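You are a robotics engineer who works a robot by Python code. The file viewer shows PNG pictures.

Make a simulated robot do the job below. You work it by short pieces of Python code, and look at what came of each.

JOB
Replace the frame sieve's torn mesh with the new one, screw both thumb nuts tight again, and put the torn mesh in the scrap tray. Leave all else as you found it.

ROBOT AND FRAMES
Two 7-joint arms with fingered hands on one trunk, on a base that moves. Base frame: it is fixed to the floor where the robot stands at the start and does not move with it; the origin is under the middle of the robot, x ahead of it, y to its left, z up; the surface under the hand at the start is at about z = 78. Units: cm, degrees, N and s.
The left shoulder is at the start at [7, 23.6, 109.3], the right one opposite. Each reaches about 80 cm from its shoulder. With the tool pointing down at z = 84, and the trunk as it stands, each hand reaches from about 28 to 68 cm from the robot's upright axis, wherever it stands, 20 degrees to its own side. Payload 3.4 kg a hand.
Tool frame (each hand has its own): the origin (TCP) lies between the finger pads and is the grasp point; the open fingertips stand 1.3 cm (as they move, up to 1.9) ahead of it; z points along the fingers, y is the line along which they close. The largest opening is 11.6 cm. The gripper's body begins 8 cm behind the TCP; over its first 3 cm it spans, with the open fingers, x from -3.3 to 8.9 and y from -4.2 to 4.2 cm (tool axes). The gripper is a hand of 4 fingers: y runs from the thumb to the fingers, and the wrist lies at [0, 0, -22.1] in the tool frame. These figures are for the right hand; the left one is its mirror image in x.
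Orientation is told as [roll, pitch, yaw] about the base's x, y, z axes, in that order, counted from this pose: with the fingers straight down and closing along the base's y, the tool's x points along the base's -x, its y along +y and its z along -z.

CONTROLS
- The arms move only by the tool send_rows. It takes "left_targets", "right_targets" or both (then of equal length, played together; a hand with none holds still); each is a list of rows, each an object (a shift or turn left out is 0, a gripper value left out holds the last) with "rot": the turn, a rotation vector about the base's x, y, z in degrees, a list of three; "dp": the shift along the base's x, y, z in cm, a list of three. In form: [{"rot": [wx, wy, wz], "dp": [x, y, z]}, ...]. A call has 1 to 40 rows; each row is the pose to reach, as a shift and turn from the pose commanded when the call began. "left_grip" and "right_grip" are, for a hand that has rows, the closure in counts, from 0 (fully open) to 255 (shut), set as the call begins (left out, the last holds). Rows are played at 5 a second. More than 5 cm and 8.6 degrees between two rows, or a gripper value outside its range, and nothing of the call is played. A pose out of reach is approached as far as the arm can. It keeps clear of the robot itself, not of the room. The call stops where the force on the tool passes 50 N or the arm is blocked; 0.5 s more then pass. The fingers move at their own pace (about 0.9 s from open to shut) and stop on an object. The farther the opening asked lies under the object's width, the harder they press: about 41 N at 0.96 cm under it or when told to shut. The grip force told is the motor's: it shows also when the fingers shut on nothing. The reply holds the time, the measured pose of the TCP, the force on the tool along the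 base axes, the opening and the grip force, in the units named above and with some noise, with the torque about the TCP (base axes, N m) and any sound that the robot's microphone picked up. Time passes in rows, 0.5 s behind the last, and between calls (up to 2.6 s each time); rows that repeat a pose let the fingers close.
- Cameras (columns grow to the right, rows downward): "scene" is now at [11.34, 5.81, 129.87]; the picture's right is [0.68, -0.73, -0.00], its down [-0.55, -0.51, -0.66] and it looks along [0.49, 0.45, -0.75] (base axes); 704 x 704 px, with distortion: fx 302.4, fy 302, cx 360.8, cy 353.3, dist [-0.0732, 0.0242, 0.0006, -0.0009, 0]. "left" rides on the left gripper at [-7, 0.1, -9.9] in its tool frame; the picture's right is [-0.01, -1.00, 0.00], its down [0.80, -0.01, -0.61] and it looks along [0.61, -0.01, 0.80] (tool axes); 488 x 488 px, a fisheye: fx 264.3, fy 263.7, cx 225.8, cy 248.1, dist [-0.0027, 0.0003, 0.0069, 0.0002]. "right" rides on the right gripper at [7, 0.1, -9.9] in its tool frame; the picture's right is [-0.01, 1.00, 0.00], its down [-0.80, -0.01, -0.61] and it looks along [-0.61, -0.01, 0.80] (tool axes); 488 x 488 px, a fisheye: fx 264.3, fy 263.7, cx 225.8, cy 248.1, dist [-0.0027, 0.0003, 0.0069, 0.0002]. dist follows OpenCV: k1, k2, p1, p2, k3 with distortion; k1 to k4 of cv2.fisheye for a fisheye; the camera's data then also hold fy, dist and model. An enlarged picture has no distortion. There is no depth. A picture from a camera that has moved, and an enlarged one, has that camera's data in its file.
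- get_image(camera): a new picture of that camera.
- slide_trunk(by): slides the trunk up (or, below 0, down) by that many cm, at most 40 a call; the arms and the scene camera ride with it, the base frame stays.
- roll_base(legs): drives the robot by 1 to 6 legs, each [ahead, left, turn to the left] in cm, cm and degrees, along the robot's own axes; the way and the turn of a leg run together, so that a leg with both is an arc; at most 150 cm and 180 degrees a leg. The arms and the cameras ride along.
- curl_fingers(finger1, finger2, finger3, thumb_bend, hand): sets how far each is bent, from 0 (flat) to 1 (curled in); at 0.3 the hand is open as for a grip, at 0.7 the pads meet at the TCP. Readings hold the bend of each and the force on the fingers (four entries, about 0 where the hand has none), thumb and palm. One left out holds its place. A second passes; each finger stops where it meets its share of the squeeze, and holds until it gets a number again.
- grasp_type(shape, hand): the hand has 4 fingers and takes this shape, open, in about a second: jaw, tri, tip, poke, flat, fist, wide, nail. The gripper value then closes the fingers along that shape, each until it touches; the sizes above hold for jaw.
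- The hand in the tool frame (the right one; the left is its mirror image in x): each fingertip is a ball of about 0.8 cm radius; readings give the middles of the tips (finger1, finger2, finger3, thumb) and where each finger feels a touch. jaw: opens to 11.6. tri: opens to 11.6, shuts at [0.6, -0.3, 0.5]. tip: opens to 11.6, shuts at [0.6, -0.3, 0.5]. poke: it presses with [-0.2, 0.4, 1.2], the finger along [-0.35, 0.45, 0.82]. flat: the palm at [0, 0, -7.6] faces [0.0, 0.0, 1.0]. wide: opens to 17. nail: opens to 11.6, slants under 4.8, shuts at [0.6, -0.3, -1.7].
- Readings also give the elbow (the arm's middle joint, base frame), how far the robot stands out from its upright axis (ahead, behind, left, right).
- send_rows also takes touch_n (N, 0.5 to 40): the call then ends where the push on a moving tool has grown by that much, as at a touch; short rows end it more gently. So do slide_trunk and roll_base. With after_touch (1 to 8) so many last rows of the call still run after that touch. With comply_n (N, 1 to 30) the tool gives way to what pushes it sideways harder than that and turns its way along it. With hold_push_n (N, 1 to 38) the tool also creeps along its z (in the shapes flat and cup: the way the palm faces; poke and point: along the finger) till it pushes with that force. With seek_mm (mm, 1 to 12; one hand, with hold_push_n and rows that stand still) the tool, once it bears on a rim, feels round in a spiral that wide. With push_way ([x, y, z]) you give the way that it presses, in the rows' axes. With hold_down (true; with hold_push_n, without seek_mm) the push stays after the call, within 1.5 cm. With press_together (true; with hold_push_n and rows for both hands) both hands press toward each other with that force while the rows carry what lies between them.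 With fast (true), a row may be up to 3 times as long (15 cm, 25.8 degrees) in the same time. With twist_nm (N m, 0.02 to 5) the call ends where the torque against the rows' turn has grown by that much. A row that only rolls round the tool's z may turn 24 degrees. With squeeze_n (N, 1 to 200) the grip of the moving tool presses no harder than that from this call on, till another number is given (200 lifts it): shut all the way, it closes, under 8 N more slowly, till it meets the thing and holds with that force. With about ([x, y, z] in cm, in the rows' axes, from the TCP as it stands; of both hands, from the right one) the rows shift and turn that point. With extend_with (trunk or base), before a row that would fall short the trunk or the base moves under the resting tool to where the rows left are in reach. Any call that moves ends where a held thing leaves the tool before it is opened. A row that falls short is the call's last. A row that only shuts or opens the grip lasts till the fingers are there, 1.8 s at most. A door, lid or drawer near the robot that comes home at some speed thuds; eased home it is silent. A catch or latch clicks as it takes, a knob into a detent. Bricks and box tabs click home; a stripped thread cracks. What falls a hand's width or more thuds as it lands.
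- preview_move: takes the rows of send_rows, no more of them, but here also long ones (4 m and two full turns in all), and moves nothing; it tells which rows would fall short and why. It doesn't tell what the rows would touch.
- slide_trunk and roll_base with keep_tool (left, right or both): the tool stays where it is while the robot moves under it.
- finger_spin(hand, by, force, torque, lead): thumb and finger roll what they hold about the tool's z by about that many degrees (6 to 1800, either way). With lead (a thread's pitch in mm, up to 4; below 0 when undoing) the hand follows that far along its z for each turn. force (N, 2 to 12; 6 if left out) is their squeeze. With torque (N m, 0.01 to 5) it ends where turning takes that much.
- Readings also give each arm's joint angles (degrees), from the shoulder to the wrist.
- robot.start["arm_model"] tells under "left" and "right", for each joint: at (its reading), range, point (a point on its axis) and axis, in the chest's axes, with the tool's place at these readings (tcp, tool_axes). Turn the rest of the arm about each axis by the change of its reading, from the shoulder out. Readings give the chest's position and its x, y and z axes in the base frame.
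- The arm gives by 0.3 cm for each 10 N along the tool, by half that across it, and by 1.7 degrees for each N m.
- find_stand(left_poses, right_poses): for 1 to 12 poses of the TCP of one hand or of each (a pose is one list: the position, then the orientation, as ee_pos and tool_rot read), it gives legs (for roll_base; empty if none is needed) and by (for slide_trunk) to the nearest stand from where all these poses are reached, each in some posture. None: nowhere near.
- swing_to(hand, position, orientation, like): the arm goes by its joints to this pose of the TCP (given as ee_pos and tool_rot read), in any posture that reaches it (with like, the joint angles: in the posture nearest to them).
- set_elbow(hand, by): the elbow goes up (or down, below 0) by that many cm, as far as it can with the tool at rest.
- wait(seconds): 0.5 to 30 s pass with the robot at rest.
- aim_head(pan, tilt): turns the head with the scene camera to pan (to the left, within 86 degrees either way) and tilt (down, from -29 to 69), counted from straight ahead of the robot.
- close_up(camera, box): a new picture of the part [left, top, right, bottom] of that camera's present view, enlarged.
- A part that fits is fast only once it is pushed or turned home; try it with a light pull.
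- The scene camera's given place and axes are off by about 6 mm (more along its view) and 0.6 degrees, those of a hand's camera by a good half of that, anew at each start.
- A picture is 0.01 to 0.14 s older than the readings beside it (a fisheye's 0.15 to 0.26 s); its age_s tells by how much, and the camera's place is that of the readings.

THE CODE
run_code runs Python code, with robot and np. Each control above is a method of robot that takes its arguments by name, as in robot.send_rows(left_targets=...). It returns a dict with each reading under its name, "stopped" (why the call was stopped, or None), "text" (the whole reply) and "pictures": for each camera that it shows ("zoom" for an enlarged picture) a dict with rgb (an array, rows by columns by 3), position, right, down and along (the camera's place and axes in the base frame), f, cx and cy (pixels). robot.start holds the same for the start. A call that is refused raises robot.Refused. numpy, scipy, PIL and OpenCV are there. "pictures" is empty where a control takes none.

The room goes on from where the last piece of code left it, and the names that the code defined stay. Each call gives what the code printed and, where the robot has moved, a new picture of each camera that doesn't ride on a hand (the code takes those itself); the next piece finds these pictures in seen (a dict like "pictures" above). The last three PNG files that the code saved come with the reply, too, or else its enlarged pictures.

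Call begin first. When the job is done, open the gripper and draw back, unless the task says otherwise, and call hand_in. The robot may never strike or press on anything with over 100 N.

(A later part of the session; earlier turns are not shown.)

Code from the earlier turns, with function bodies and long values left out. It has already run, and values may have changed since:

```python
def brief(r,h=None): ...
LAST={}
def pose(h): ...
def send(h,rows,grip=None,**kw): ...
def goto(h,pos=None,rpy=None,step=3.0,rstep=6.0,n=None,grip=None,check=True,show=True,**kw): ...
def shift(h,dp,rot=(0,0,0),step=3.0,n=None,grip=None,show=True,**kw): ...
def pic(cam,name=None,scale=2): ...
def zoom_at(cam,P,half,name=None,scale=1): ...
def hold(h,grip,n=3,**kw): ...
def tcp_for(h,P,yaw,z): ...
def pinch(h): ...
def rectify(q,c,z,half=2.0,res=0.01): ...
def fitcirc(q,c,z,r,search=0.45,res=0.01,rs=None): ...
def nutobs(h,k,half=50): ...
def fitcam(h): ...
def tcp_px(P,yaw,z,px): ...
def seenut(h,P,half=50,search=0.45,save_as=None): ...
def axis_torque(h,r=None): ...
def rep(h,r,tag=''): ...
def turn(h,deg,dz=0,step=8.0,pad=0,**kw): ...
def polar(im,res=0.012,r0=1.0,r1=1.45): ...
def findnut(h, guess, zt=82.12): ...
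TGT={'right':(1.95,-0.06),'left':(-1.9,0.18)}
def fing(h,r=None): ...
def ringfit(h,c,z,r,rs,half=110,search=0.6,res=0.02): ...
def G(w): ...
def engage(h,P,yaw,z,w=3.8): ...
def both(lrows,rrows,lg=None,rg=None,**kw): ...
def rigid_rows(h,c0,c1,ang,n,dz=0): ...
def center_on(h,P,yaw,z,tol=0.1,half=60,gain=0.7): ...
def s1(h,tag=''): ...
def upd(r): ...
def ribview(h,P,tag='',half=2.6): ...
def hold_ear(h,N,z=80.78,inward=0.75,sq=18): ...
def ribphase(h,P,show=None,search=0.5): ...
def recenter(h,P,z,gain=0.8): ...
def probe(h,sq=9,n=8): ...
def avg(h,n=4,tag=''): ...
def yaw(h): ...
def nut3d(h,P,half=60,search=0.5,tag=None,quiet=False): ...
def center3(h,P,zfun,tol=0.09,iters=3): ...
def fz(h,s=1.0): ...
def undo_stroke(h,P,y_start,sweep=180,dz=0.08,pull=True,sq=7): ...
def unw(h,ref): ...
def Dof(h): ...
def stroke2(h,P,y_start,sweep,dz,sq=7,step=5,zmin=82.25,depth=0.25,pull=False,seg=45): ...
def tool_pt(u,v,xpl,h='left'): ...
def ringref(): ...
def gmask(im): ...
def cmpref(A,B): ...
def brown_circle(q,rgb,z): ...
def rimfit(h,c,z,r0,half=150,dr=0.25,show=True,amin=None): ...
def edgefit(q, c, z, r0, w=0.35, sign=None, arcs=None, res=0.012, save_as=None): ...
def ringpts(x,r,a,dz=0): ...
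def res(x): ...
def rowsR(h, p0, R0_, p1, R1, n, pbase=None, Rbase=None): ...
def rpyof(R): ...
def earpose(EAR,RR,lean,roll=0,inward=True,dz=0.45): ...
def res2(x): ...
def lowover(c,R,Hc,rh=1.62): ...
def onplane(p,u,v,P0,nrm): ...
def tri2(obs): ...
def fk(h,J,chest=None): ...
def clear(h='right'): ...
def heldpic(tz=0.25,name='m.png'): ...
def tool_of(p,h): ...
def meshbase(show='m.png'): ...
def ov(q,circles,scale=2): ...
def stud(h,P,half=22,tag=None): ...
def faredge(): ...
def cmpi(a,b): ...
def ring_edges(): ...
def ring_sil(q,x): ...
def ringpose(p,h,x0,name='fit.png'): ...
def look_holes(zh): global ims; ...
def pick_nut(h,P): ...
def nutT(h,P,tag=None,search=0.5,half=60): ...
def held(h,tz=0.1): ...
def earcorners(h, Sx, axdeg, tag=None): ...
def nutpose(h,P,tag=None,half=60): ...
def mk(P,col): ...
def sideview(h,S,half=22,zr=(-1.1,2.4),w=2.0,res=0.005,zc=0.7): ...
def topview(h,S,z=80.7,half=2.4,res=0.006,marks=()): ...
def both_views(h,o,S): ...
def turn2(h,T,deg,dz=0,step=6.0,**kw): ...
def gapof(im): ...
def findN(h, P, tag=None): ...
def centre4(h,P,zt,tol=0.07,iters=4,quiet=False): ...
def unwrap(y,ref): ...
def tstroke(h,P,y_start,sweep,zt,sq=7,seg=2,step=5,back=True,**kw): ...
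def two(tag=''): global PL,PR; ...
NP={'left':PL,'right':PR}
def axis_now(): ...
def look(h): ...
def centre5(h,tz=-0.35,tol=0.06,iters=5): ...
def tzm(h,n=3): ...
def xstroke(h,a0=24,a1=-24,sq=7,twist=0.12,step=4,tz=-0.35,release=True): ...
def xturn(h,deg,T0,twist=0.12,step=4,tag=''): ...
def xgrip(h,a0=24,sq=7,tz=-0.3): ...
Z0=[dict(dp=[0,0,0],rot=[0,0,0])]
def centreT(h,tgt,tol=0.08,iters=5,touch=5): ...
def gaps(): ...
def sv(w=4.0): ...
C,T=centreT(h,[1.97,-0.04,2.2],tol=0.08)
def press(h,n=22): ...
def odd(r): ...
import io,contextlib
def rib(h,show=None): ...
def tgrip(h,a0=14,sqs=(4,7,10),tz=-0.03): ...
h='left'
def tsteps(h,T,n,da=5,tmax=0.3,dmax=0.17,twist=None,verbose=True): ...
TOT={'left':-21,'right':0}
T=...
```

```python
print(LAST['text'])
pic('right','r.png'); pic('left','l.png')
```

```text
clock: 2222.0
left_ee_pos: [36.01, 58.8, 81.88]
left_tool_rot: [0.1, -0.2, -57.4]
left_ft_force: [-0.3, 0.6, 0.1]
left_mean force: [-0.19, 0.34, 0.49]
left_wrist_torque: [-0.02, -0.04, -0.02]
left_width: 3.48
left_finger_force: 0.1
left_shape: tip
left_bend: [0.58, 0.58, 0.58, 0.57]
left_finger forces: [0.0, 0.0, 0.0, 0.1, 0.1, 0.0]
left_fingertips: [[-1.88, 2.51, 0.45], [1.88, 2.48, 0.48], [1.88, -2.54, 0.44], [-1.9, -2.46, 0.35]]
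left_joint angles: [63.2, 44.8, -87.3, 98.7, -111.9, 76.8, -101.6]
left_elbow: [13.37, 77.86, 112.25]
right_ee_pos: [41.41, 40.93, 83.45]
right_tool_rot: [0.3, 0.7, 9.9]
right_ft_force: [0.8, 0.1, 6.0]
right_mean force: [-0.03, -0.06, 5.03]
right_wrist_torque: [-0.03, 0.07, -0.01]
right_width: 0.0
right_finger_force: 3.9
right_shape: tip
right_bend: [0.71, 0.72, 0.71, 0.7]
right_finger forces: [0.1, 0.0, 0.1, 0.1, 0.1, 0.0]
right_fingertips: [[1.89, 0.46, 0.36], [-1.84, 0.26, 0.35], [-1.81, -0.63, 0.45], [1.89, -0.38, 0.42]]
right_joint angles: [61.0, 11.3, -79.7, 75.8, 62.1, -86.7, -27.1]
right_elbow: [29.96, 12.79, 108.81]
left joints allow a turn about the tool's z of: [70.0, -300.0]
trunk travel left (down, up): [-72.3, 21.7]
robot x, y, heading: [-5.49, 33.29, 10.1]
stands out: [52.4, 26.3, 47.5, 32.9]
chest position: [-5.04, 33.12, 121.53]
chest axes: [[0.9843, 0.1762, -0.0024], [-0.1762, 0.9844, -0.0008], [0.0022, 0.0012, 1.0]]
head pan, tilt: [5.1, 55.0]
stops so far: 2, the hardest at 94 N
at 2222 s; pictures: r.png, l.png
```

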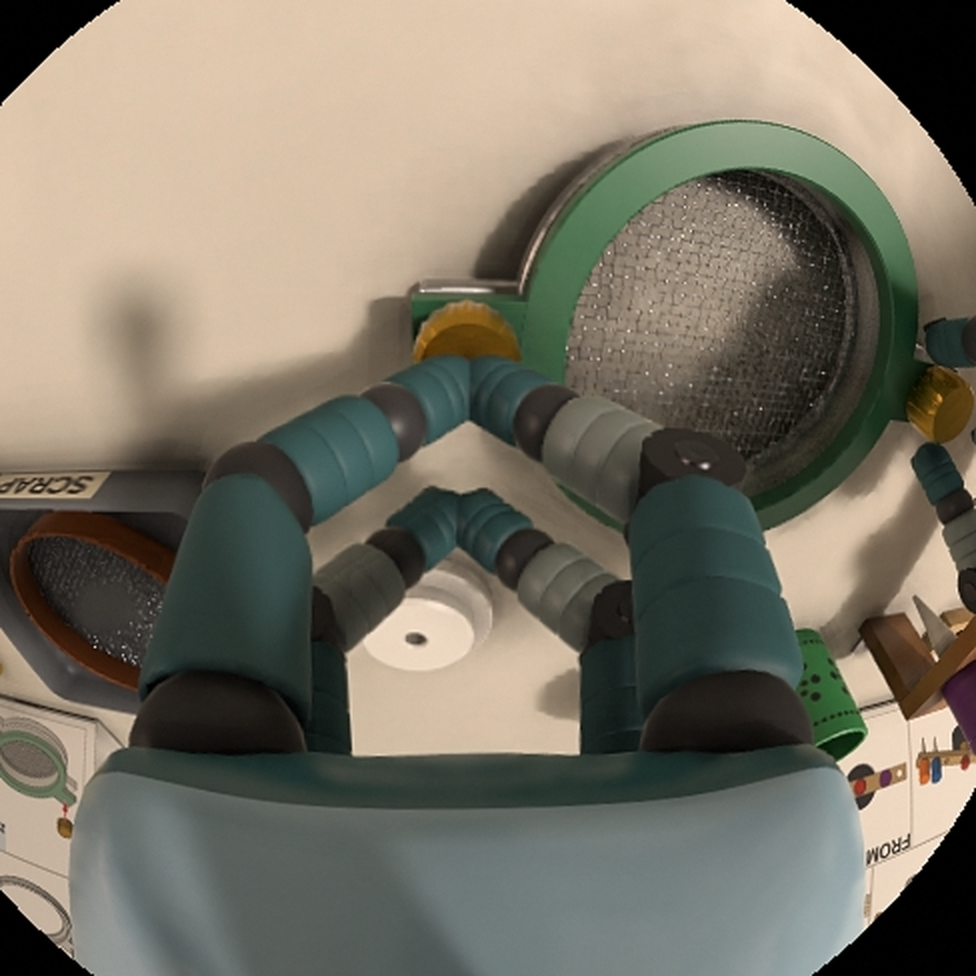

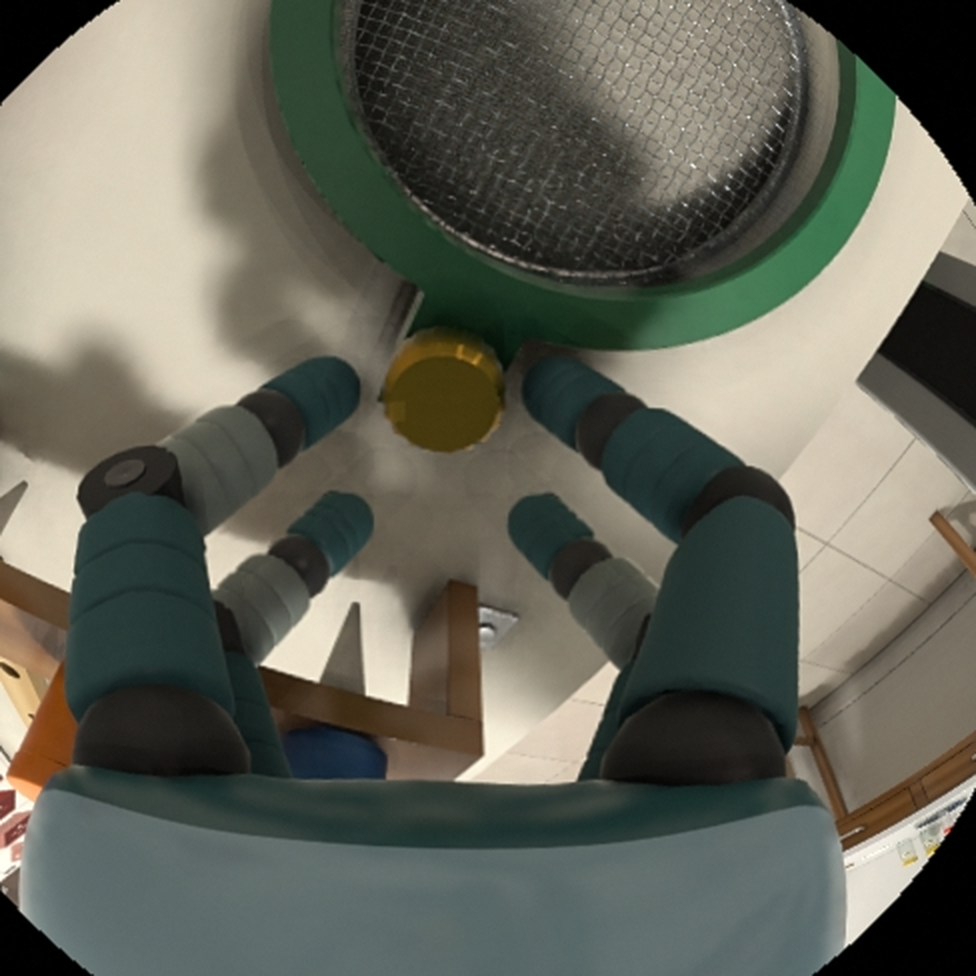

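```python
_upd=upd
def upd(r):
    if r.get('stopped') and 'as much as was asked' not in r['stopped']: print('  !! stop:',r['stopped'][:200],r['left_ft_force'],r['right_ft_force'])
    o=odd(r)
    if o: print('  !! text:',o)
    return _upd(r)
def push(o,n,rows=6):
    r=send(o,Z0*rows,hold_push_n=n,hold_down=True); return r
def st(h,tag=''):
    o='left' if h=='right' else 'right'; ff=LAST[h+'_finger forces']
    print(f"   {tag} D {Dof(h):.2f} ff {ff[0]},{ff[4]} F {LAST[h+'_ft_force']} holder {LAST[o+'_ft_force']} z {LAST[o+'_ee_pos'][2]} ff {LAST[o+'_finger forces']}")
h='left'; o='right'
push(o,8); st(h,'light')
C,T=look(h); turn2(h,T,-10,step=5,touch_n=5)
C,T=centreT(h,[*TGT[h],0.03],tol=0.055,iters=7); print(T.round(2),yaw(h),'rib',rib(h))
hold(h,255,7,squeeze_n=4); st(h,'4 N'); C,T=look(h); print(T.round(2))
hold(h,255,4,squeeze_n=7); st(h,'7 N'); C,T=look(h); print(T.round(2),'rib',rib(h))
zoom_at(h,NP[h],70,'z.png')
```

```text
light D 2.48 ff 0.0,0.0 F [0.1, 0.2, 0.3] holder [-0.9, 0.0, 6.5] z 83.43 ff [0.1, 0.1, 0.0, 0.0, 0.1, 0.1]
[-1.88  0.08 -0.02] -67.5 rib 8.414240339915782
   4 N D 1.86 ff 3.2,3.2 F [-0.4, 0.0, 0.3] holder [0.2, -0.2, 7.8] z 83.43 ff [0.1, 0.0, 0.0, 0.1, 0.0, 0.0]
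[-1.86 -0.01 -0.02]
   7 N D 1.82 ff 6.1,5.9 F [0.6, 0.5, 0.2] holder [0.0, 0.0, 7.8] z 83.43 ff [0.1, 0.0, 0.0, 0.1, 0.1, 0.1]
[-1.86 -0.01 -0.03] rib 8.68912168617809
at 2229 s; pictures: scene, z.png
```

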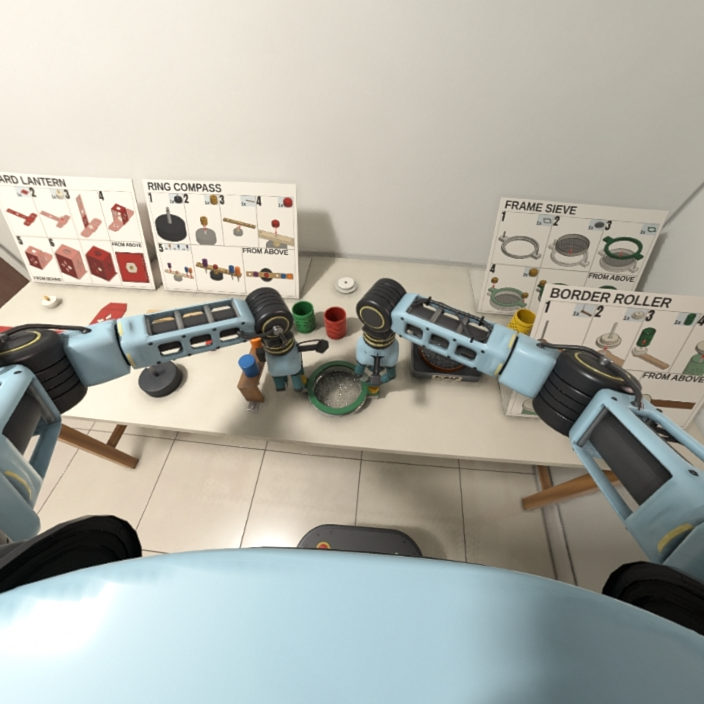

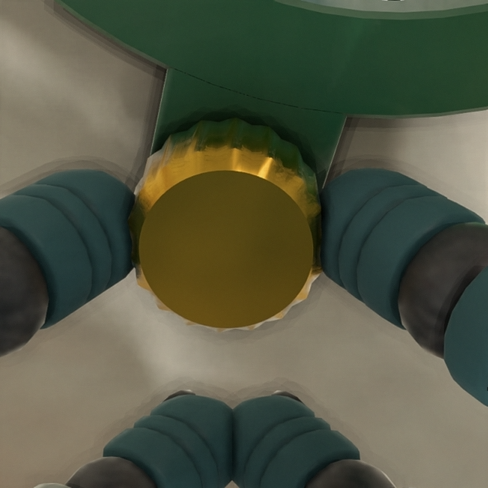

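```python
push(o,14); hold(h,255,3,squeeze_n=10); st(h,'10 N'); C,T=look(h)
ok,T,t,tot=tsteps(h,T,3,da=12,tmax=0.1,twist=0.16,verbose=False); TOT[h]+=tot
hold(h,G(3.4),3); st(h,'open')
def tgrip(h,a0=14,sqs=(4,7,10),tz=0.0):
    y0=axis_now()-180
    for a in (a0,a0-9):
        C,T=look(h); d=y0+a-yaw(h)
        if abs(d)>2:
            r=turn2(h,T,d,step=7,touch_n=5)
            if r['stopped']: print('back turn stopped',r['stopped']); return None
        C,T=centreT(h,[*TGT[h],tz],tol=0.055,iters=7)
        if np.hypot(T[0]-TGT[h][0],T[1]-TGT[h][1])>0.11: print('not centred',T); return None
        good=True
        for i,s in enumerate(sqs):
            hold(h,255,7 if i==0 else 3,squeeze_n=s)
            if Dof(h)<1.68: good=False; break
        C,T0=look(h); ff=LAST[h+'_finger forces']; print(f'grip at {yaw(h)} {T.round(2)}->{T0.round(2)} D {Dof(h):.2f} ff {ff[0]},{ff[4]} z {pose(h)[0][2]:.2f} top {C[2]:.2f}')
        if good and abs(T0[0]-TGT[h][0])<0.16: return T0
        st(h,'bad grip'); hold(h,G(3.4),3); st(h,'open')
    return None
if ok:
  for k in range(4):
    T=tgrip(h,a0=22,tz=0.03)
    if T is None: break
    ok,T,t,tot=tsteps(h,T,4,da=11.5,tmax=0.1,twist=0.16,verbose=False); TOT[h]+=tot
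    hold(h,G(3.4),3)
    if not ok: break
print(TOT); zoom_at(h,NP[h],80,'z.png')
```

```text
10 N D 1.85 ff 8.3,8.5 F [-0.1, -0.7, 0.2] holder [-0.7, 0.3, 13.2] z 83.39 ff [0.0, 0.0, 0.0, 0.1, 13.5, 0.1]
   yaw -103.2 nut -12.5 (sum -33.8) Tz 0.03/0.055 D 1.89 ff 3.8,4.4 F [-1.  -0.2  0.1] tool [-1.83 -0.01 -0.04] at [36.88 57.09] holder [0.33, 0.52, 14.4]  
    [(-12.7, 0.013), (-8.6, -0.006), (-12.5, 0.055)]
   open D 2.48 ff 0.0,0.0 F [-0.3, 0.4, -1.3] holder [-0.5, 0.4, 14.2] z 83.39 ff [0.1, 0.0, 0.0, 0.0, 13.3, 0.1]
grip at -59.6 [-1.89  0.03 -0.  ]->[-1.9   0.15 -0.03] D 1.80 ff 9.4,9.6 z 82.03 top 82.05
   yaw -105.2 nut -12.0 (sum -42.8) Tz 0.08/0.050 D 1.81 ff 9.7,10.0 F [-1.5 -0.1 -0.5] tool [-1.92  0.09 -0.04] at [36.97 57.16] holder [0.29, 0.41, 13.69]  
    [(-8.6, 0.024), (-11.1, 0.039), (-11.1, 0.066), (-12.0, 0.05)]
grip at -59.9 [-1.91  0.06  0.03]->[-1.93  0.14  0.03] D 1.92 ff 4.5,5.2 z 82.06 top 82.09
   yaw -105.4 nut -9.3 (sum -30.1) Tz 0.04/0.047 D 1.78 ff 9.9,9.0 F [-0.8  0.3 -0.2] tool [-2.    0.15 -0.03] at [37.2  57.12] holder [0.02, 0.49, 14.41]  
    [(-0.2, 0.008), (-9.8, 0.033), (-10.7, 0.03), (-9.3, 0.047)]
grip at -60.8 [-1.91  0.06  0.04]->[-1.93  0.06  0.03] D 1.96 ff 4.4,4.5 z 82.05 top 82.06
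   yaw -106.4 nut -11.2 (sum -29.3) Tz 0.07/0.067 D 1.77 ff 10.0,9.1 F [-0.2  0.9 -0.3] tool [-1.91  0.06 -0.02] at [37.36 57.17] holder [-0.34, 0.19, 13.85]  
    [(-0.1, 0.025), (-8.4, 0.059), (-9.7, 0.068), (-11.2, 0.067)]
grip at -60.6 [-1.9   0.07  0.06]->[-1.89  0.01  0.03] D 1.85 ff 9.3,8.5 z 82.14 top 82.07
   yaw -83.6 nut -6.4 (sum -6.1) Tz 0.07/0.104 D 1.79 ff 9.6,8.3 F [ 0.5  1.  -0.7] tool [-1.93 -0.01 -0.01] at [37.29 57.07] holder [0.12, -0.05, 14.55]  
    [(0.3, 0.037), (-6.4, 0.104)]
{'left': np.float64(-290.2453652736646), 'right': 0}
at 2310 s; pictures: scene, z.png
```

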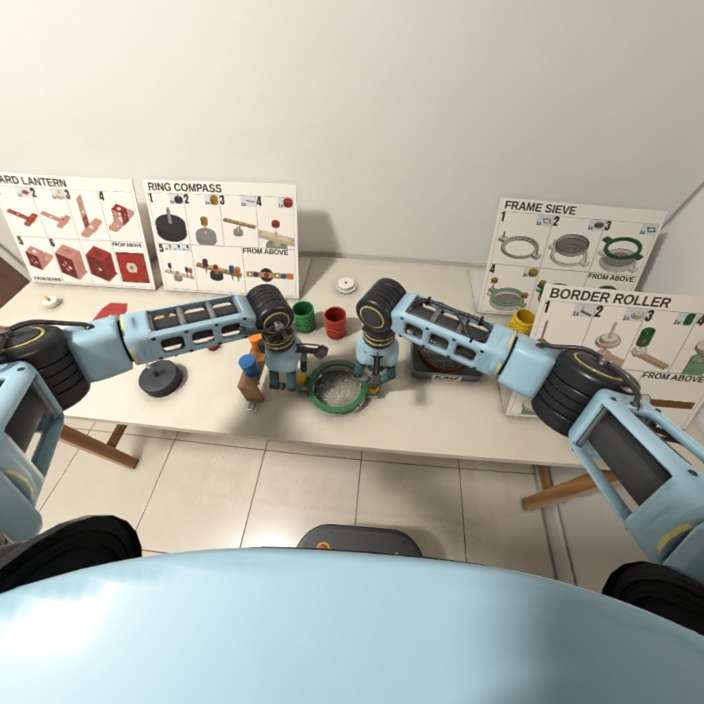

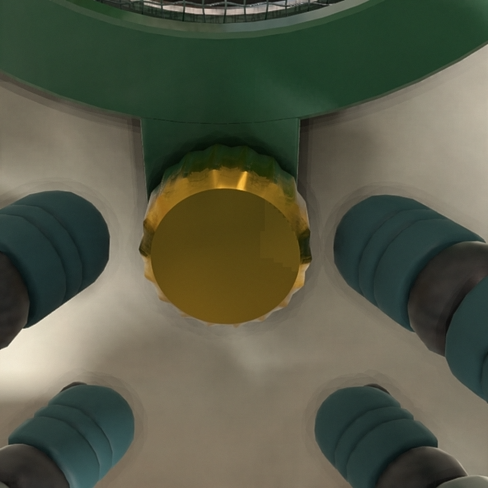

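```python
push(o,16)
for k in range(2):
    T=tgrip(h,a0=22,tz=0.02,sqs=(4,7,10,13))
    if T is None: break
    ok,T,t,tot=tsteps(h,T,6,da=7.5,tmax=0.19,twist=None,verbose=True); TOT[h]+=tot
    hold(h,G(3.4),3); st(h,'open')
    if not ok: break
print(TOT); zoom_at(h,NP[h],80,'z.png')
```

```text
grip at -60.7 [-1.92  0.07  0.08]->[-1.92  0.12  0.04] D 1.77 ff 11.4,12.1 z 82.03 top 82.06
   yaw -68.1 nut -0.3 (sum -0.3) Tz 0.04/0.028 D 1.88 ff 6.1,5.5 F [ 1.4  0.5 -0.6] tool [-2.07  0.09  0.05] at [37.22 57.15] holder [0.67, -0.9, 16.93]  
   open D 2.51 ff 0.0,0.1 F [0.2, 0.1, 0.6] holder [1.2, -0.6, 17.8] z 83.39 ff [13.7, 0.1, 0.1, 0.0, 15.4, 0.1]
{'left': np.float64(-290.5126835474838), 'right': 0}
at 2321 s; pictures: scene, z.png
```

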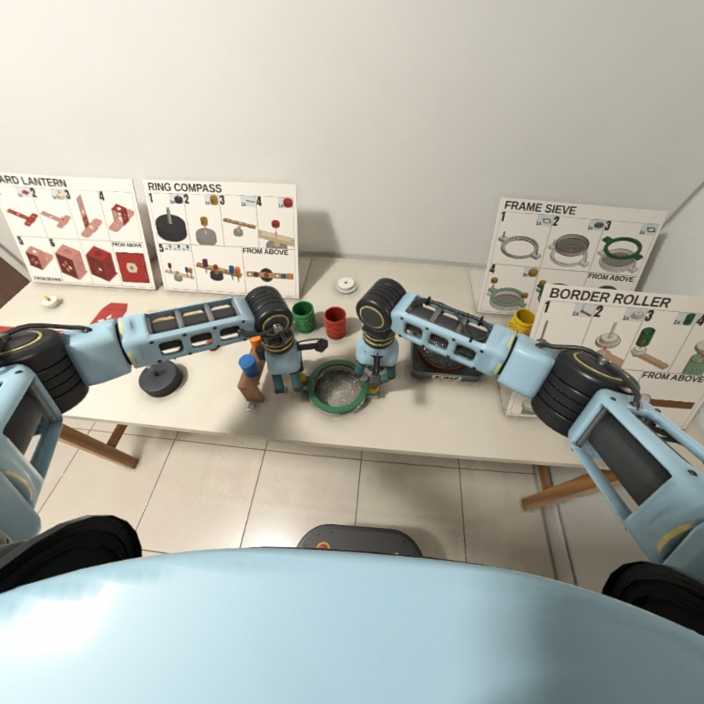

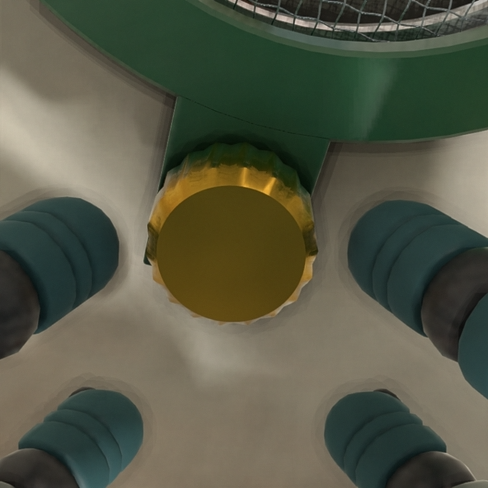

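```python
for k in range(2):
    T=tgrip(h,a0=22,tz=-0.02,sqs=(4,7,10,12))
    if T is None: break
    ok,T,t,tot=tsteps(h,T,6,da=7.5,tmax=0.19,dmax=0.26,twist=None,verbose=True); TOT[h]+=tot
    hold(h,G(3.4),3); st(h,'open')
    if not ok: break
print(TOT); zoom_at(h,NP[h],80,'z.png')
```

```text
grip at -60.5 [-1.88  0.05 -0.03]->[-1.88  0.07 -0.04] D 1.83 ff 11.2,11.4 z 81.98 top 81.96
   yaw -67.9 nut -5.3 (sum -5.3) Tz 0.11/0.104 D 1.83 ff 13.4,11.5 F [0.8 1.6 0.1] tool [-1.89  0.09 -0.05] at [37.45 57.08] holder [-0.27, -0.39, 17.08]  
   yaw -75.3 nut -6.1 (sum -11.3) Tz 0.13/0.083 D 1.77 ff 12.5,12.7 F [-1.   0.1 -0.3] tool [-1.93  0.07 -0.07] at [37.43 57.28] holder [0.33, 0.0, 16.91]  
   yaw -83.0 nut -0.6 (sum -12.0) Tz 0.09/0.058 D 1.81 ff 12.6,12.3 F [-2.1  0.7  0.4] tool [-1.81  0.1  -0.07] at [37.31 57.18] holder [0.47, 0.58, 16.57]  
   yaw -90.3 nut +0.4 (sum -11.6) Tz 0.10/0.062 D 1.78 ff 11.7,11.1 F [ 0.8  0.7 -0.3] tool [-1.93  0.1  -0.06] at [37.36 57.18] holder [-0.22, -0.02, 16.93]  
   yaw -98.0 nut -2.0 (sum -13.6) Tz 0.12/0.113 D 1.78 ff 11.8,11.4 F [-0.3  0.3  0.4] tool [-1.97  0.09 -0.01] at [37.37 57.31] holder [-0.11, -0.11, 17.52]  
   yaw -105.4 nut -6.3 (sum -19.9) Tz 0.10/0.118 D 1.78 ff 12.0,11.9 F [ 0.8 -0.1 -0.3] tool [-1.95  0.09 -0.04] at [37.5 57.2] holder [-0.46, 0.24, 17.06]  
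   open D 2.56 ff 0.0,0.1 F [-0.5, -0.3, 0.3] holder [0.6, -0.2, 16.8] z 83.38 ff [14.4, 0.0, 0.0, 0.0, 15.0, 0.0]
grip at -61.3 [-1.88  0.02 -0.07]->[-1.89  0.07 -0.11] D 1.77 ff 10.7,11.1 z 81.93 top 81.93
   yaw -68.7 nut -0.4 (sum -0.4) Tz 0.06/0.041 D 1.77 ff 10.5,10.3 F [-0.8  0.5  0.3] tool [-1.93  0.07 -0.1 ] at [37.53 57.18] holder [-0.53, 0.49, 16.89]  
   yaw -75.9 nut -0.9 (sum -1.3) Tz 0.07/0.101 D 1.77 ff 11.3,10.6 F [ 0.3  0.6 -0.1] tool [-1.96  0.08 -0.12] at [37.45 57.21] holder [-0.21, 0.41, 16.5]  
   yaw -83.6 nut -5.6 (sum -6.9) Tz 0.15/0.139 D 1.77 ff 11.3,11.7 F [ 0.1 -0.2 -0.9] tool [-1.92  0.08 -0.12] at [37.42 57.31] holder [-0.31, 0.3, 16.27]  
   yaw -91.0 nut -5.5 (sum -12.4) Tz 0.15/0.124 D 1.77 ff 12.5,11.3 F [ 0.3  1.  -0.3] tool [-1.96  0.09 -0.11] at [37.64 57.16] holder [-0.73, 0.33, 16.82]  
   yaw -98.8 nut -7.0 (sum -19.3) Tz 0.16/0.152 D 1.77 ff 12.0,12.1 F [-0.5 -0.7 -0.1] tool [-1.97  0.09 -0.1 ] at [37.61 57.25] holder [-0.25, 0.56, 16.55]  
   yaw -105.9 nut -6.1 (sum -25.4) Tz 0.18/0.156 D 1.77 ff 12.4,11.5 F [0.4 0.7 0.5] tool [-1.97  0.1  -0.06] at [37.55 57.2 ] holder [-0.84, 0.44, 16.63]  
   open D 2.57 ff 0.0,0.0 F [0.3, 0.4, 0.3] holder [-0.2, 0.6, 16.8] z 83.31 ff [14.7, 0.0, 0.0, 0.0, 14.7, 0.0]
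{'left': np.float64(-335.7865220614215), 'right': 0}
at 2367 s; pictures: scene, z.png
```

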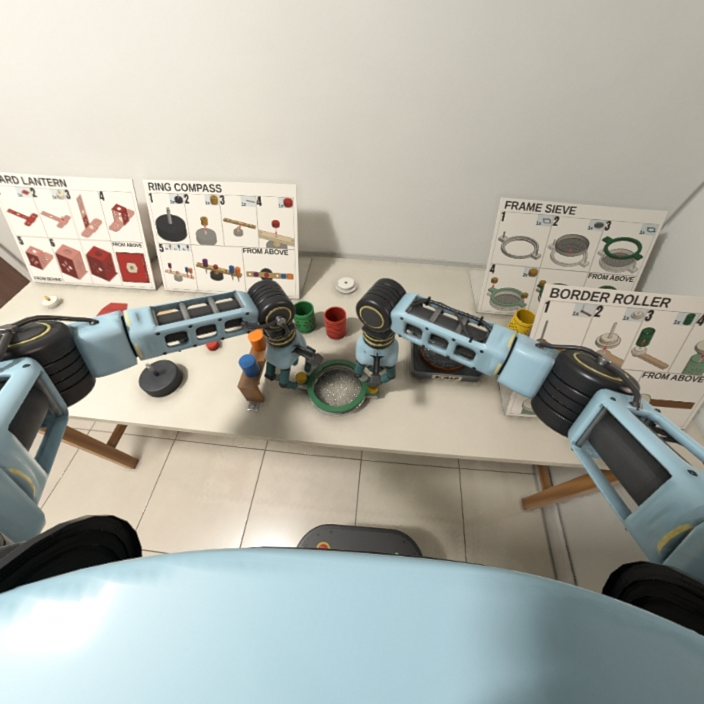

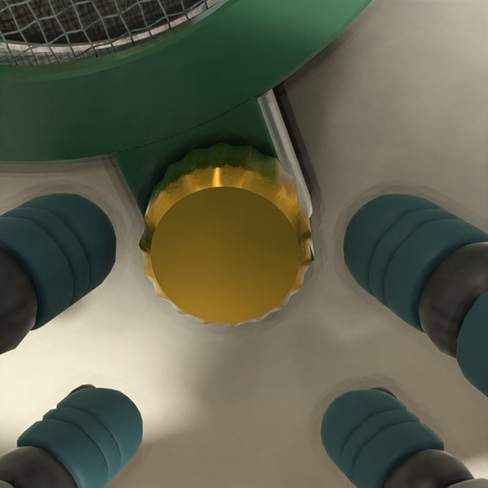

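```python
def release(o):
    send(o,Z0*5,hold_push_n=3); r=shift(o,[0,0,1.0],n=3,show=False); hold(o,G(3.4),3)
release('right'); brief(LAST,'right')
h='left'
shift(h,[0,0,2.3],step=0.6,touch_n=5,show=False); C,T=look(h)
r=turn2(h,T,axis_now()-90-yaw(h),step=7,touch_n=4); brief(r,h)
C,T=centreT(h,[-1.88,0.05,2.2],tol=0.07); print(C.round(2),T.round(2))
press(h,15)
h='right'; o='left'
upd(robot.wait(seconds=0.5)); C,T=look(h); print(C.round(2),T.round(2),axis_now())
r=turn2(h,T,axis_now()-180+22-yaw(h),step=7,touch_n=4); brief(r,h)
C,T=centreT(h,[*TGT[h],1.7],tol=0.1); print(C.round(2),T.round(2)); clear()
pic('left','l.png')
```

```text
stopped=None t=2371.0
right: pos=[41.41, 40.91, 84.34] rot=[0.3, 0.5, 9.9] F=[-0.5, 0.3, -1.1] T=[0.01, 0.02, 0.03] w=3.34 gf=0.0 ff=[0.0, 0.0, 0.1, 0.1, 0.0, 0.0] J=[61.5, 11.7, -79.1, 77.0, 62.3, -87.9, -26.7]
stopped=None t=2376.9
left: pos=[35.42, 56.9, 84.23] rot=[0.2, -0.2, 6.2] F=[-0.3, -0.3, -0.1] T=[0.0, 0.01, -0.01] w=3.57 gf=0.1 ff=[0.0, 0.0, 0.0, 0.1, 0.1, 0.1] J=[61.2, 43.9, -81.6, 102.9, -113.2, 83.0, -35.0]
[37.51 57.3  81.95] [-1.87  0.04  2.2 ]
stopped=None t=2388.2
left: pos=[35.72, 57.32, 83.3] rot=[0.3, -0.7, 6.3] F=[-2.3, 2.9, 14.0] T=[0.1, -0.21, 0.03] w=0.0 gf=3.8 ff=[15.1, 0.0, 0.1, 0.0, 0.0, 0.1] J=[60.6, 43.5, -82.0, 101.3, -114.2, 81.8, -35.8]
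None tip w 0.0 gf 3.8 bend [0.71, 0.71, 0.71, 0.71] [[-1.96, 0.59, 0.44], [1.89, 0.7, 0.44], [1.9, -0.65, 0.45], [-1.83, -0.62, 0.42]] [15.1, 0.0, 0.1, 0.0, 0.0, 0.1]
[39.18 40.75 82.05] [2.16 0.27 2.28] 95.76150991469773
stopped=None t=2392.0
right: pos=[39.91, 38.69, 84.46] rot=[0.1, 0.1, -62.1] F=[-0.6, 0.9, -0.7] T=[0.01, 0.0, 0.03] w=3.34 gf=0.2 ff=[0.0, 0.1, 0.0, 0.0, 0.0, 0.1] J=[52.9, 15.4, -69.8, 85.7, 53.7, -94.3, 44.5]
[39.18 40.96 82.18] [ 2.05 -0.04  1.73]
elbow [ 28.3  10.6 105.8] axis-to-board-top: upper 27.8 fore 24.9
at 2395 s; pictures: scene, l.png
```

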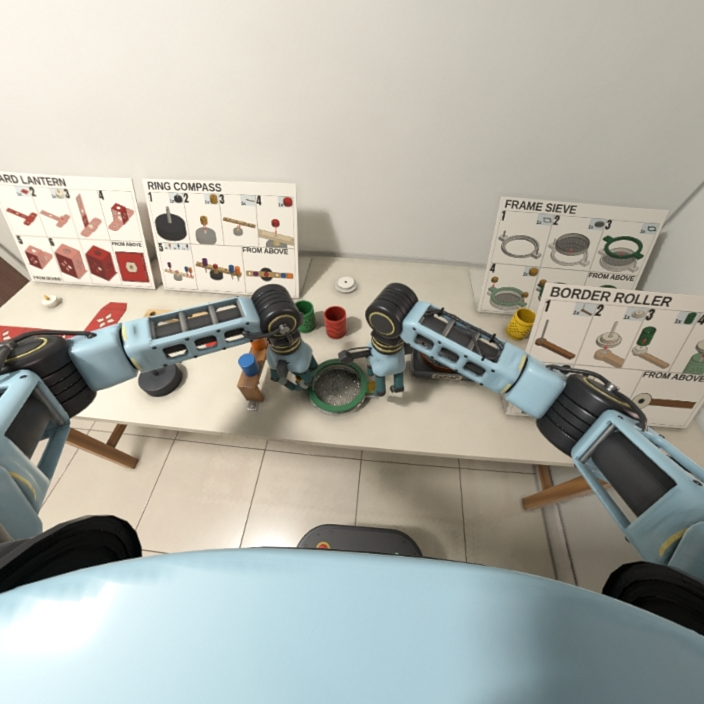

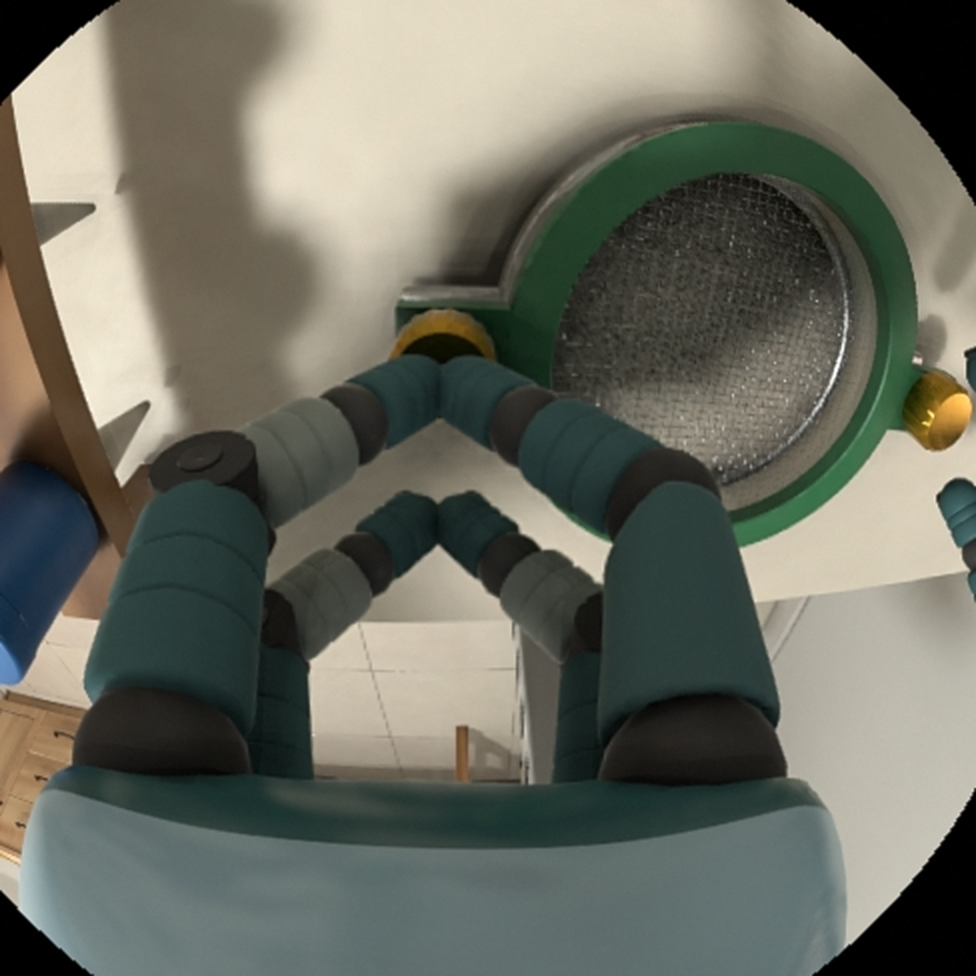

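```python
for k in range(3):
    T=tgrip(h,a0=22,tz=0.0,sqs=(4,7,10))
    if T is None: break
    ok,T,t,tot=tsteps(h,T,4,da=11.2,tmax=0.12,dmax=0.24,twist=0.2,verbose=False); TOT[h]+=tot
    hold(h,G(3.4),3)
    if not ok: break
print(TOT); zoom_at(h,NP[h],80,'z.png')
```

```text
grip at -62.1 [ 2.06 -0.08 -0.01]->[ 2.05 -0.06 -0.04] D 1.78 ff 9.4,10.3 z 82.05 top 82.05
   yaw -95.7 nut -0.6 (sum -0.7) Tz 0.16/0.135 D 1.75 ff 9.6,11.7 F [-4.8  0.6 -0.6] tool [ 2.27 -0.04 -0.02] at [39.12 40.92] holder [0.21, 3.28, 15.33]  
    [(-0.6, 0.104), (0.4, 0.053), (-0.6, 0.135)]
{'left': np.float64(-335.7865220614215), 'right': np.float64(-0.7353829664531091)}
at 2410 s; pictures: scene, z.png
```

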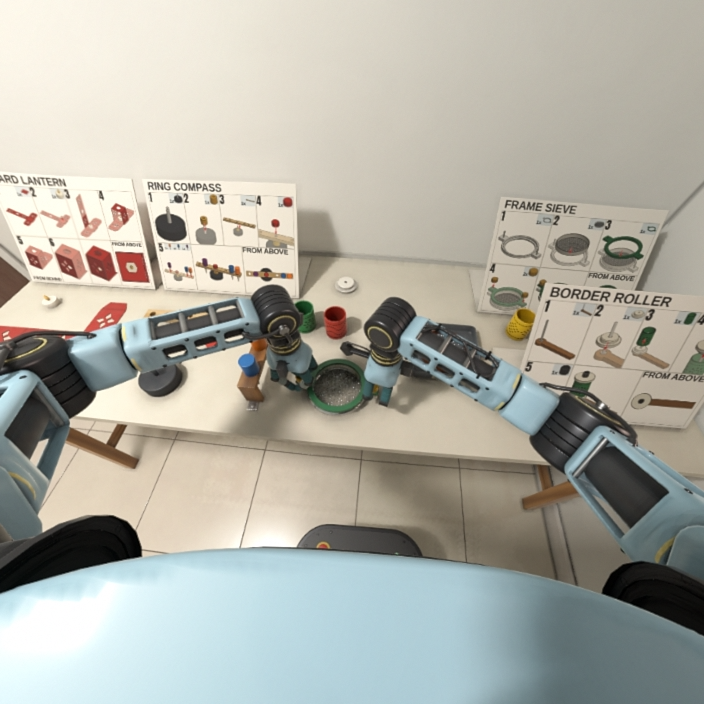

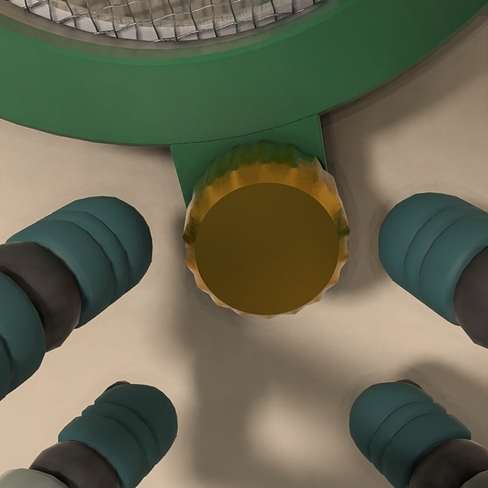

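```python
TGT['right']=(1.98,-0.04); TGT['left']=(-1.85,0.05)
push(o,18)
T=tgrip(h,a0=18,tz=0.0,sqs=(4,7,10,13,15))
if T is not None:
    ok,T,t,tot=tsteps(h,T,7,da=5,tmax=0.25,dmax=0.24,twist=None,verbose=True); TOT[h]+=tot
    hold(h,G(3.4),3); st(h,'open')
print(TOT); zoom_at(h,NP[h],80,'z.png')
```

```text
grip at -66.4 [ 1.98 -0.03  0.04]->[ 1.97 -0.03 -0.03] D 1.75 ff 13.5,14.2 z 82.15 top 82.11
   yaw -71.3 nut -0.0 (sum -0.0) Tz 0.06/0.073 D 1.75 ff 13.8,14.5 F [-0.1 -0.6  0. ] tool [ 1.96 -0.03 -0.05] at [39.1  40.84] holder [-0.49, 2.78, 17.77]  
   yaw -76.0 nut -0.5 (sum -0.6) Tz 0.12/0.150 D 1.75 ff 14.7,15.1 F [-0.3 -0.8 -0.2] tool [ 1.96 -0.03 -0.04] at [39.13 40.81] holder [-0.44, 2.33, 17.83]  
   yaw -81.0 nut -2.5 (sum -3.0) Tz 0.14/0.154 D 1.75 ff 14.3,15.4 F [-1.6 -1.   0. ] tool [ 1.98 -0.04 -0.  ] at [39.2  40.82] holder [-0.12, 2.15, 17.52]  
   yaw -86.5 nut +0.0 (sum -3.0) Tz 0.13/0.139 D 1.75 ff 14.1,16.1 F [-3.5 -0.1  0.1] tool [ 2.04 -0.08 -0.01] at [39.   40.84] holder [0.37, 2.23, 17.14]  
   yaw -91.5 nut +0.1 (sum -3.0) Tz 0.11/0.128 D 1.75 ff 13.8,15.5 F [-5.5  0.2 -0.3] tool [ 2.18 -0.07 -0.03] at [39.05 40.9 ] holder [0.24, 2.71, 17.57]  
   yaw -96.2 nut -0.1 (sum -3.1) Tz 0.20/0.156 D 1.75 ff 14.8,16.7 F [-6.6  0.  -0.5] tool [ 2.27 -0.04 -0.03] at [39.22 40.72] holder [0.59, 2.95, 17.16]  
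   open D 2.60 ff 0.0,0.0 F [0.2, -0.1, 0.2] holder [0.1, 1.4, 17.3] z 83.48 ff [17.8, 0.0, 0.0, 0.0, 0.1, 0.0]
{'left': np.float64(-335.7865220614215), 'right': np.float64(-3.819383238873108)}
at 2433 s; pictures: scene, z.png
```

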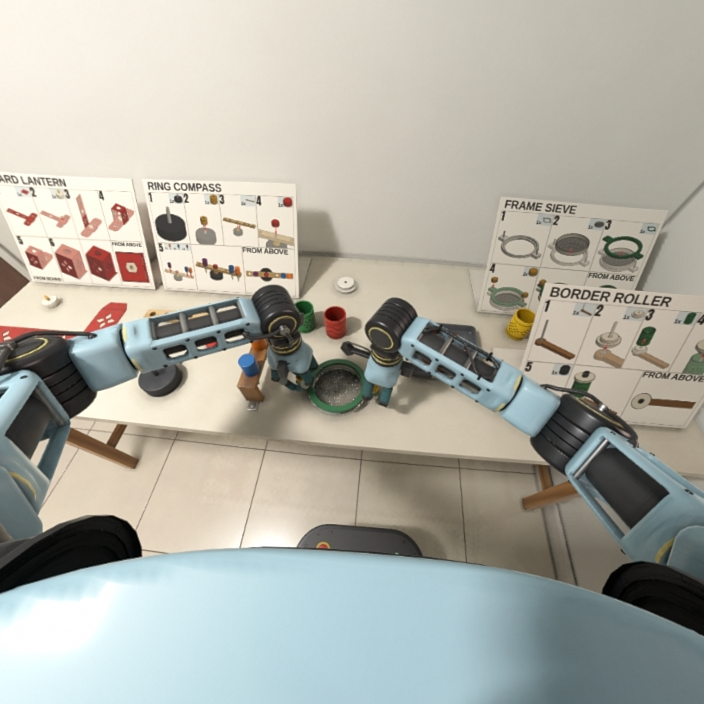

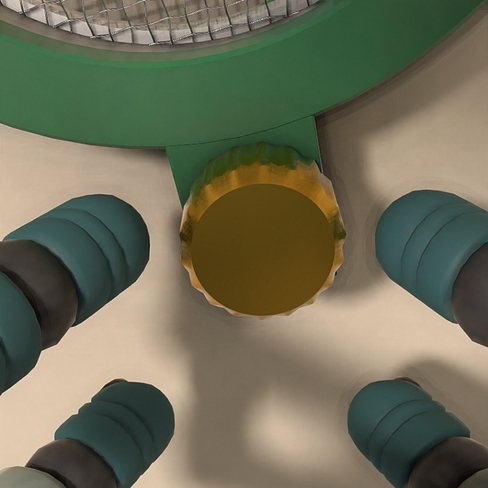

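```python
def tgrip(h,a0=14,sqs=(4,7,10),tz=0.0):
    y0=axis_now()-180
    for a in (a0,a0-9):
        C,T=look(h); d=y0+a-yaw(h)
        if abs(d)>2:
            r=turn2(h,T,d,step=7,touch_n=5)
            if r['stopped']: print('back turn stopped',r['stopped']); return None
        C,T=centreT(h,[*TGT[h],tz],tol=0.05,iters=8)
        if np.hypot(T[0]-TGT[h][0],T[1]-TGT[h][1])>0.11: print('not centred',T); return None
        good=True
        for i,s in enumerate(sqs):
            r=hold(h,255,7 if i==0 else 3,squeeze_n=s)
            if Dof(h)<(1.68 if s<12 else 1.6) or r['stopped'] or np.linalg.norm(r[h+'_ft_force'])>6: good=False; break
        C,T0=look(h); ff=LAST[h+'_finger forces']; print(f'grip at {yaw(h)} {T.round(2)}->{T0.round(2)} D {Dof(h):.2f} ff {ff[0]},{ff[4]} z {pose(h)[0][2]:.2f} top {C[2]:.2f}')
        if good and abs(T0[0]-TGT[h][0])<0.14: return T0
        st(h,'bad grip'); hold(h,G(3.4),3); st(h,'open')
    return None
push(o,20)
T=tgrip(h,a0=20,tz=0.0,sqs=(4,8,12,16,20))
if T is not None:
    ok,T,t,tot=tsteps(h,T,8,da=4.5,tmax=0.26,dmax=0.17,twist=None,verbose=True); TOT[h]+=tot
    hold(h,G(3.4),3); st(h,'open')
print(TOT); zoom_at(h,NP[h],80,'z.png')
```

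```text
grip at -64.4 [ 1.95 -0.07 -0.  ]->[ 1.95 -0.04 -0.05] D 1.73 ff 17.9,18.0 z 82.07 top 82.15
   yaw -68.6 nut -0.6 (sum -0.6) Tz 0.07/0.036 D 1.73 ff 17.6,17.4 F [-0.2 -0.1 -0.6] tool [ 1.94 -0.05 -0.07] at [39.16 40.87] holder [0.0, 0.46, 19.95]  
   yaw -72.9 nut -0.0 (sum -0.6) Tz 0.11/0.098 D 1.73 ff 17.7,18.4 F [-0.  -0.6 -0.3] tool [ 1.95 -0.07 -0.05] at [39.03 40.71] holder [0.0, 0.48, 20.12]  
   yaw -77.2 nut -0.6 (sum -1.2) Tz 0.14/0.182 D 1.73 ff 17.8,18.8 F [-1.7 -1.   0.3] tool [ 1.91 -0.07 -0.04] at [39.15 40.73] holder [0.8, 0.66, 20.02]  
   yaw -81.8 nut -3.4 (sum -4.6) Tz 0.19/0.174 D 1.73 ff 18.1,18.9 F [ 0.6 -0.9  0.2] tool [ 1.92 -0.07 -0.02] at [39.03 40.87] holder [0.89, 0.61, 20.24]  
   yaw -86.3 nut -4.1 (sum -8.7) Tz 0.17/0.179 D 1.73 ff 18.2,19.3 F [-0.2 -0.8  0.7] tool [ 1.92 -0.07 -0.01] at [39.05 40.72] holder [0.99, -0.11, 19.62]  
   yaw -90.9 nut -4.9 (sum -13.5) Tz 0.19/0.175 D 1.77 ff 18.7,19.6 F [-0.9 -0.8 -0.3] tool [ 1.93 -0.07 -0.02] at [39.13 40.91] holder [0.94, 0.49, 19.87]  
   yaw -95.0 nut -2.4 (sum -15.9) Tz 0.26/0.205 D 1.77 ff 19.5,20.4 F [-0.9 -1.  -0. ] tool [ 1.98 -0.08 -0.06] at [39.09 40.83] holder [0.99, 0.65, 19.7]  
   yaw -99.7 nut -4.3 (sum -20.2) Tz 0.19/0.214 D 1.75 ff 19.6,20.8 F [-0.7 -1.   0.5] tool [ 1.97 -0.08 -0.03] at [39.05 40.85] holder [1.17, 0.73, 19.93]  
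   open D 2.49 ff 0.0,0.1 F [-0.5, 0.1, -0.8] holder [0.6, 1.0, 19.0] z 83.46 ff [18.7, 0.1, 0.0, 0.1, 0.1, 0.1]
{'left': np.float64(-335.7865220614215), 'right': np.float64(-24.033083275243776)}
at 2460 s; pictures: scene, z.png
```

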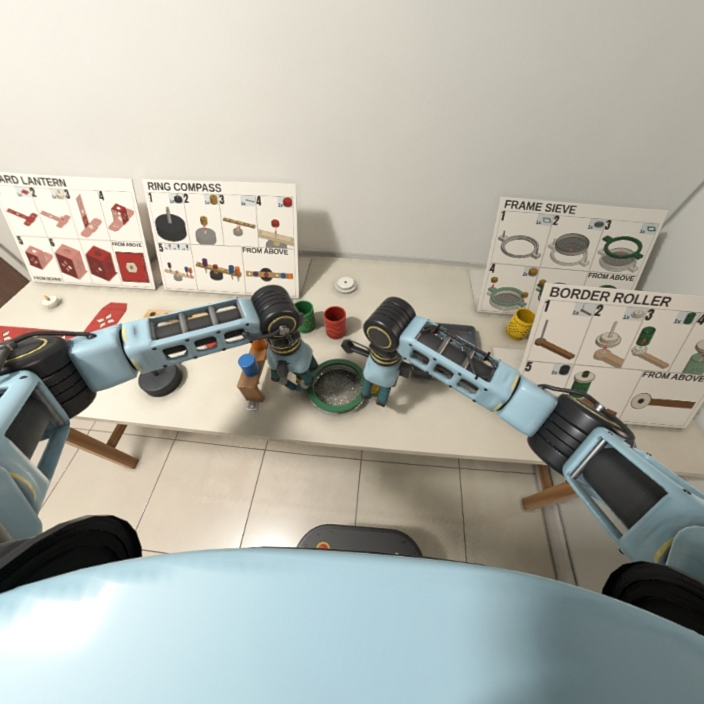

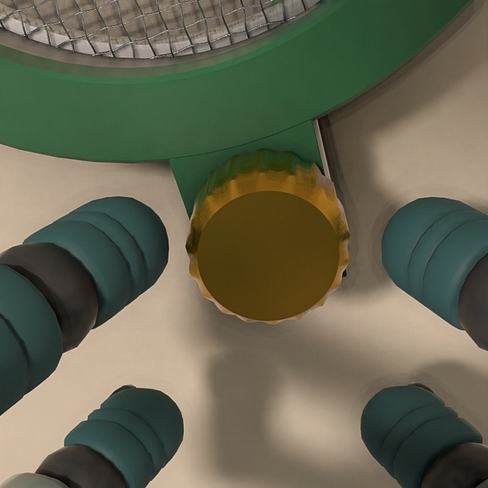

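```python
T=tgrip(h,a0=20,tz=0.0,sqs=(4,8,12,16,20,23))
if T is not None:
    ok,T,t,tot=tsteps(h,T,9,da=4.5,tmax=0.255,dmax=0.17,twist=None,verbose=True); TOT[h]+=tot
    print('mean',tzm(h,4))
    hold(h,G(3.4),3); st(h,'open'); print('zero',tzm(h,4))
print(TOT); zoom_at(h,NP[h],80,'z.png')
```

```text
grip at -64.5 [ 1.98 -0.04  0.02]->[ 1.98 -0.06 -0.03] D 1.76 ff 21.0,21.3 z 82.13 top 82.02
   yaw -68.6 nut -0.3 (sum -0.3) Tz 0.16/0.114 D 1.76 ff 22.1,22.9 F [ 0.2 -0.9 -0.4] tool [ 1.96 -0.07 -0.05] at [39.15 40.66] holder [1.02, -0.13, 19.64]  
   yaw -73.0 nut -1.6 (sum -1.9) Tz 0.22/0.230 D 1.76 ff 23.2,23.7 F [ 0.6 -0.2 -0.1] tool [ 1.95 -0.07 -0.05] at [39.03 40.76] holder [0.79, 0.27, 19.99]  
   yaw -77.6 nut -3.5 (sum -5.4) Tz 0.18/0.188 D 1.76 ff 23.0,23.8 F [ 1.3 -0.4 -0.3] tool [ 2.01 -0.08 -0.04] at [38.95 40.73] holder [0.17, -0.51, 19.91]  
   yaw -82.3 nut +0.4 (sum -5.1) Tz 0.04/0.044 D 1.71 ff 20.1,21.3 F [-3.9 -0.6  0.3] tool [ 2.26 -0.1  -0.04] at [39.03 40.88] holder [0.07, 2.34, 19.92]  
mean 0.028288597924808645
   open D 2.51 ff 0.0,0.0 F [0.8, 0.1, -0.2] holder [0.4, 1.9, 20.9] z 83.33 ff [20.4, 0.0, 0.1, 0.0, 0.0, 0.0]
zero -0.004208786244149925
{'left': np.float64(-335.7865220614215), 'right': np.float64(-29.094452756166604)}
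at 2484 s; pictures: scene, z.png
```

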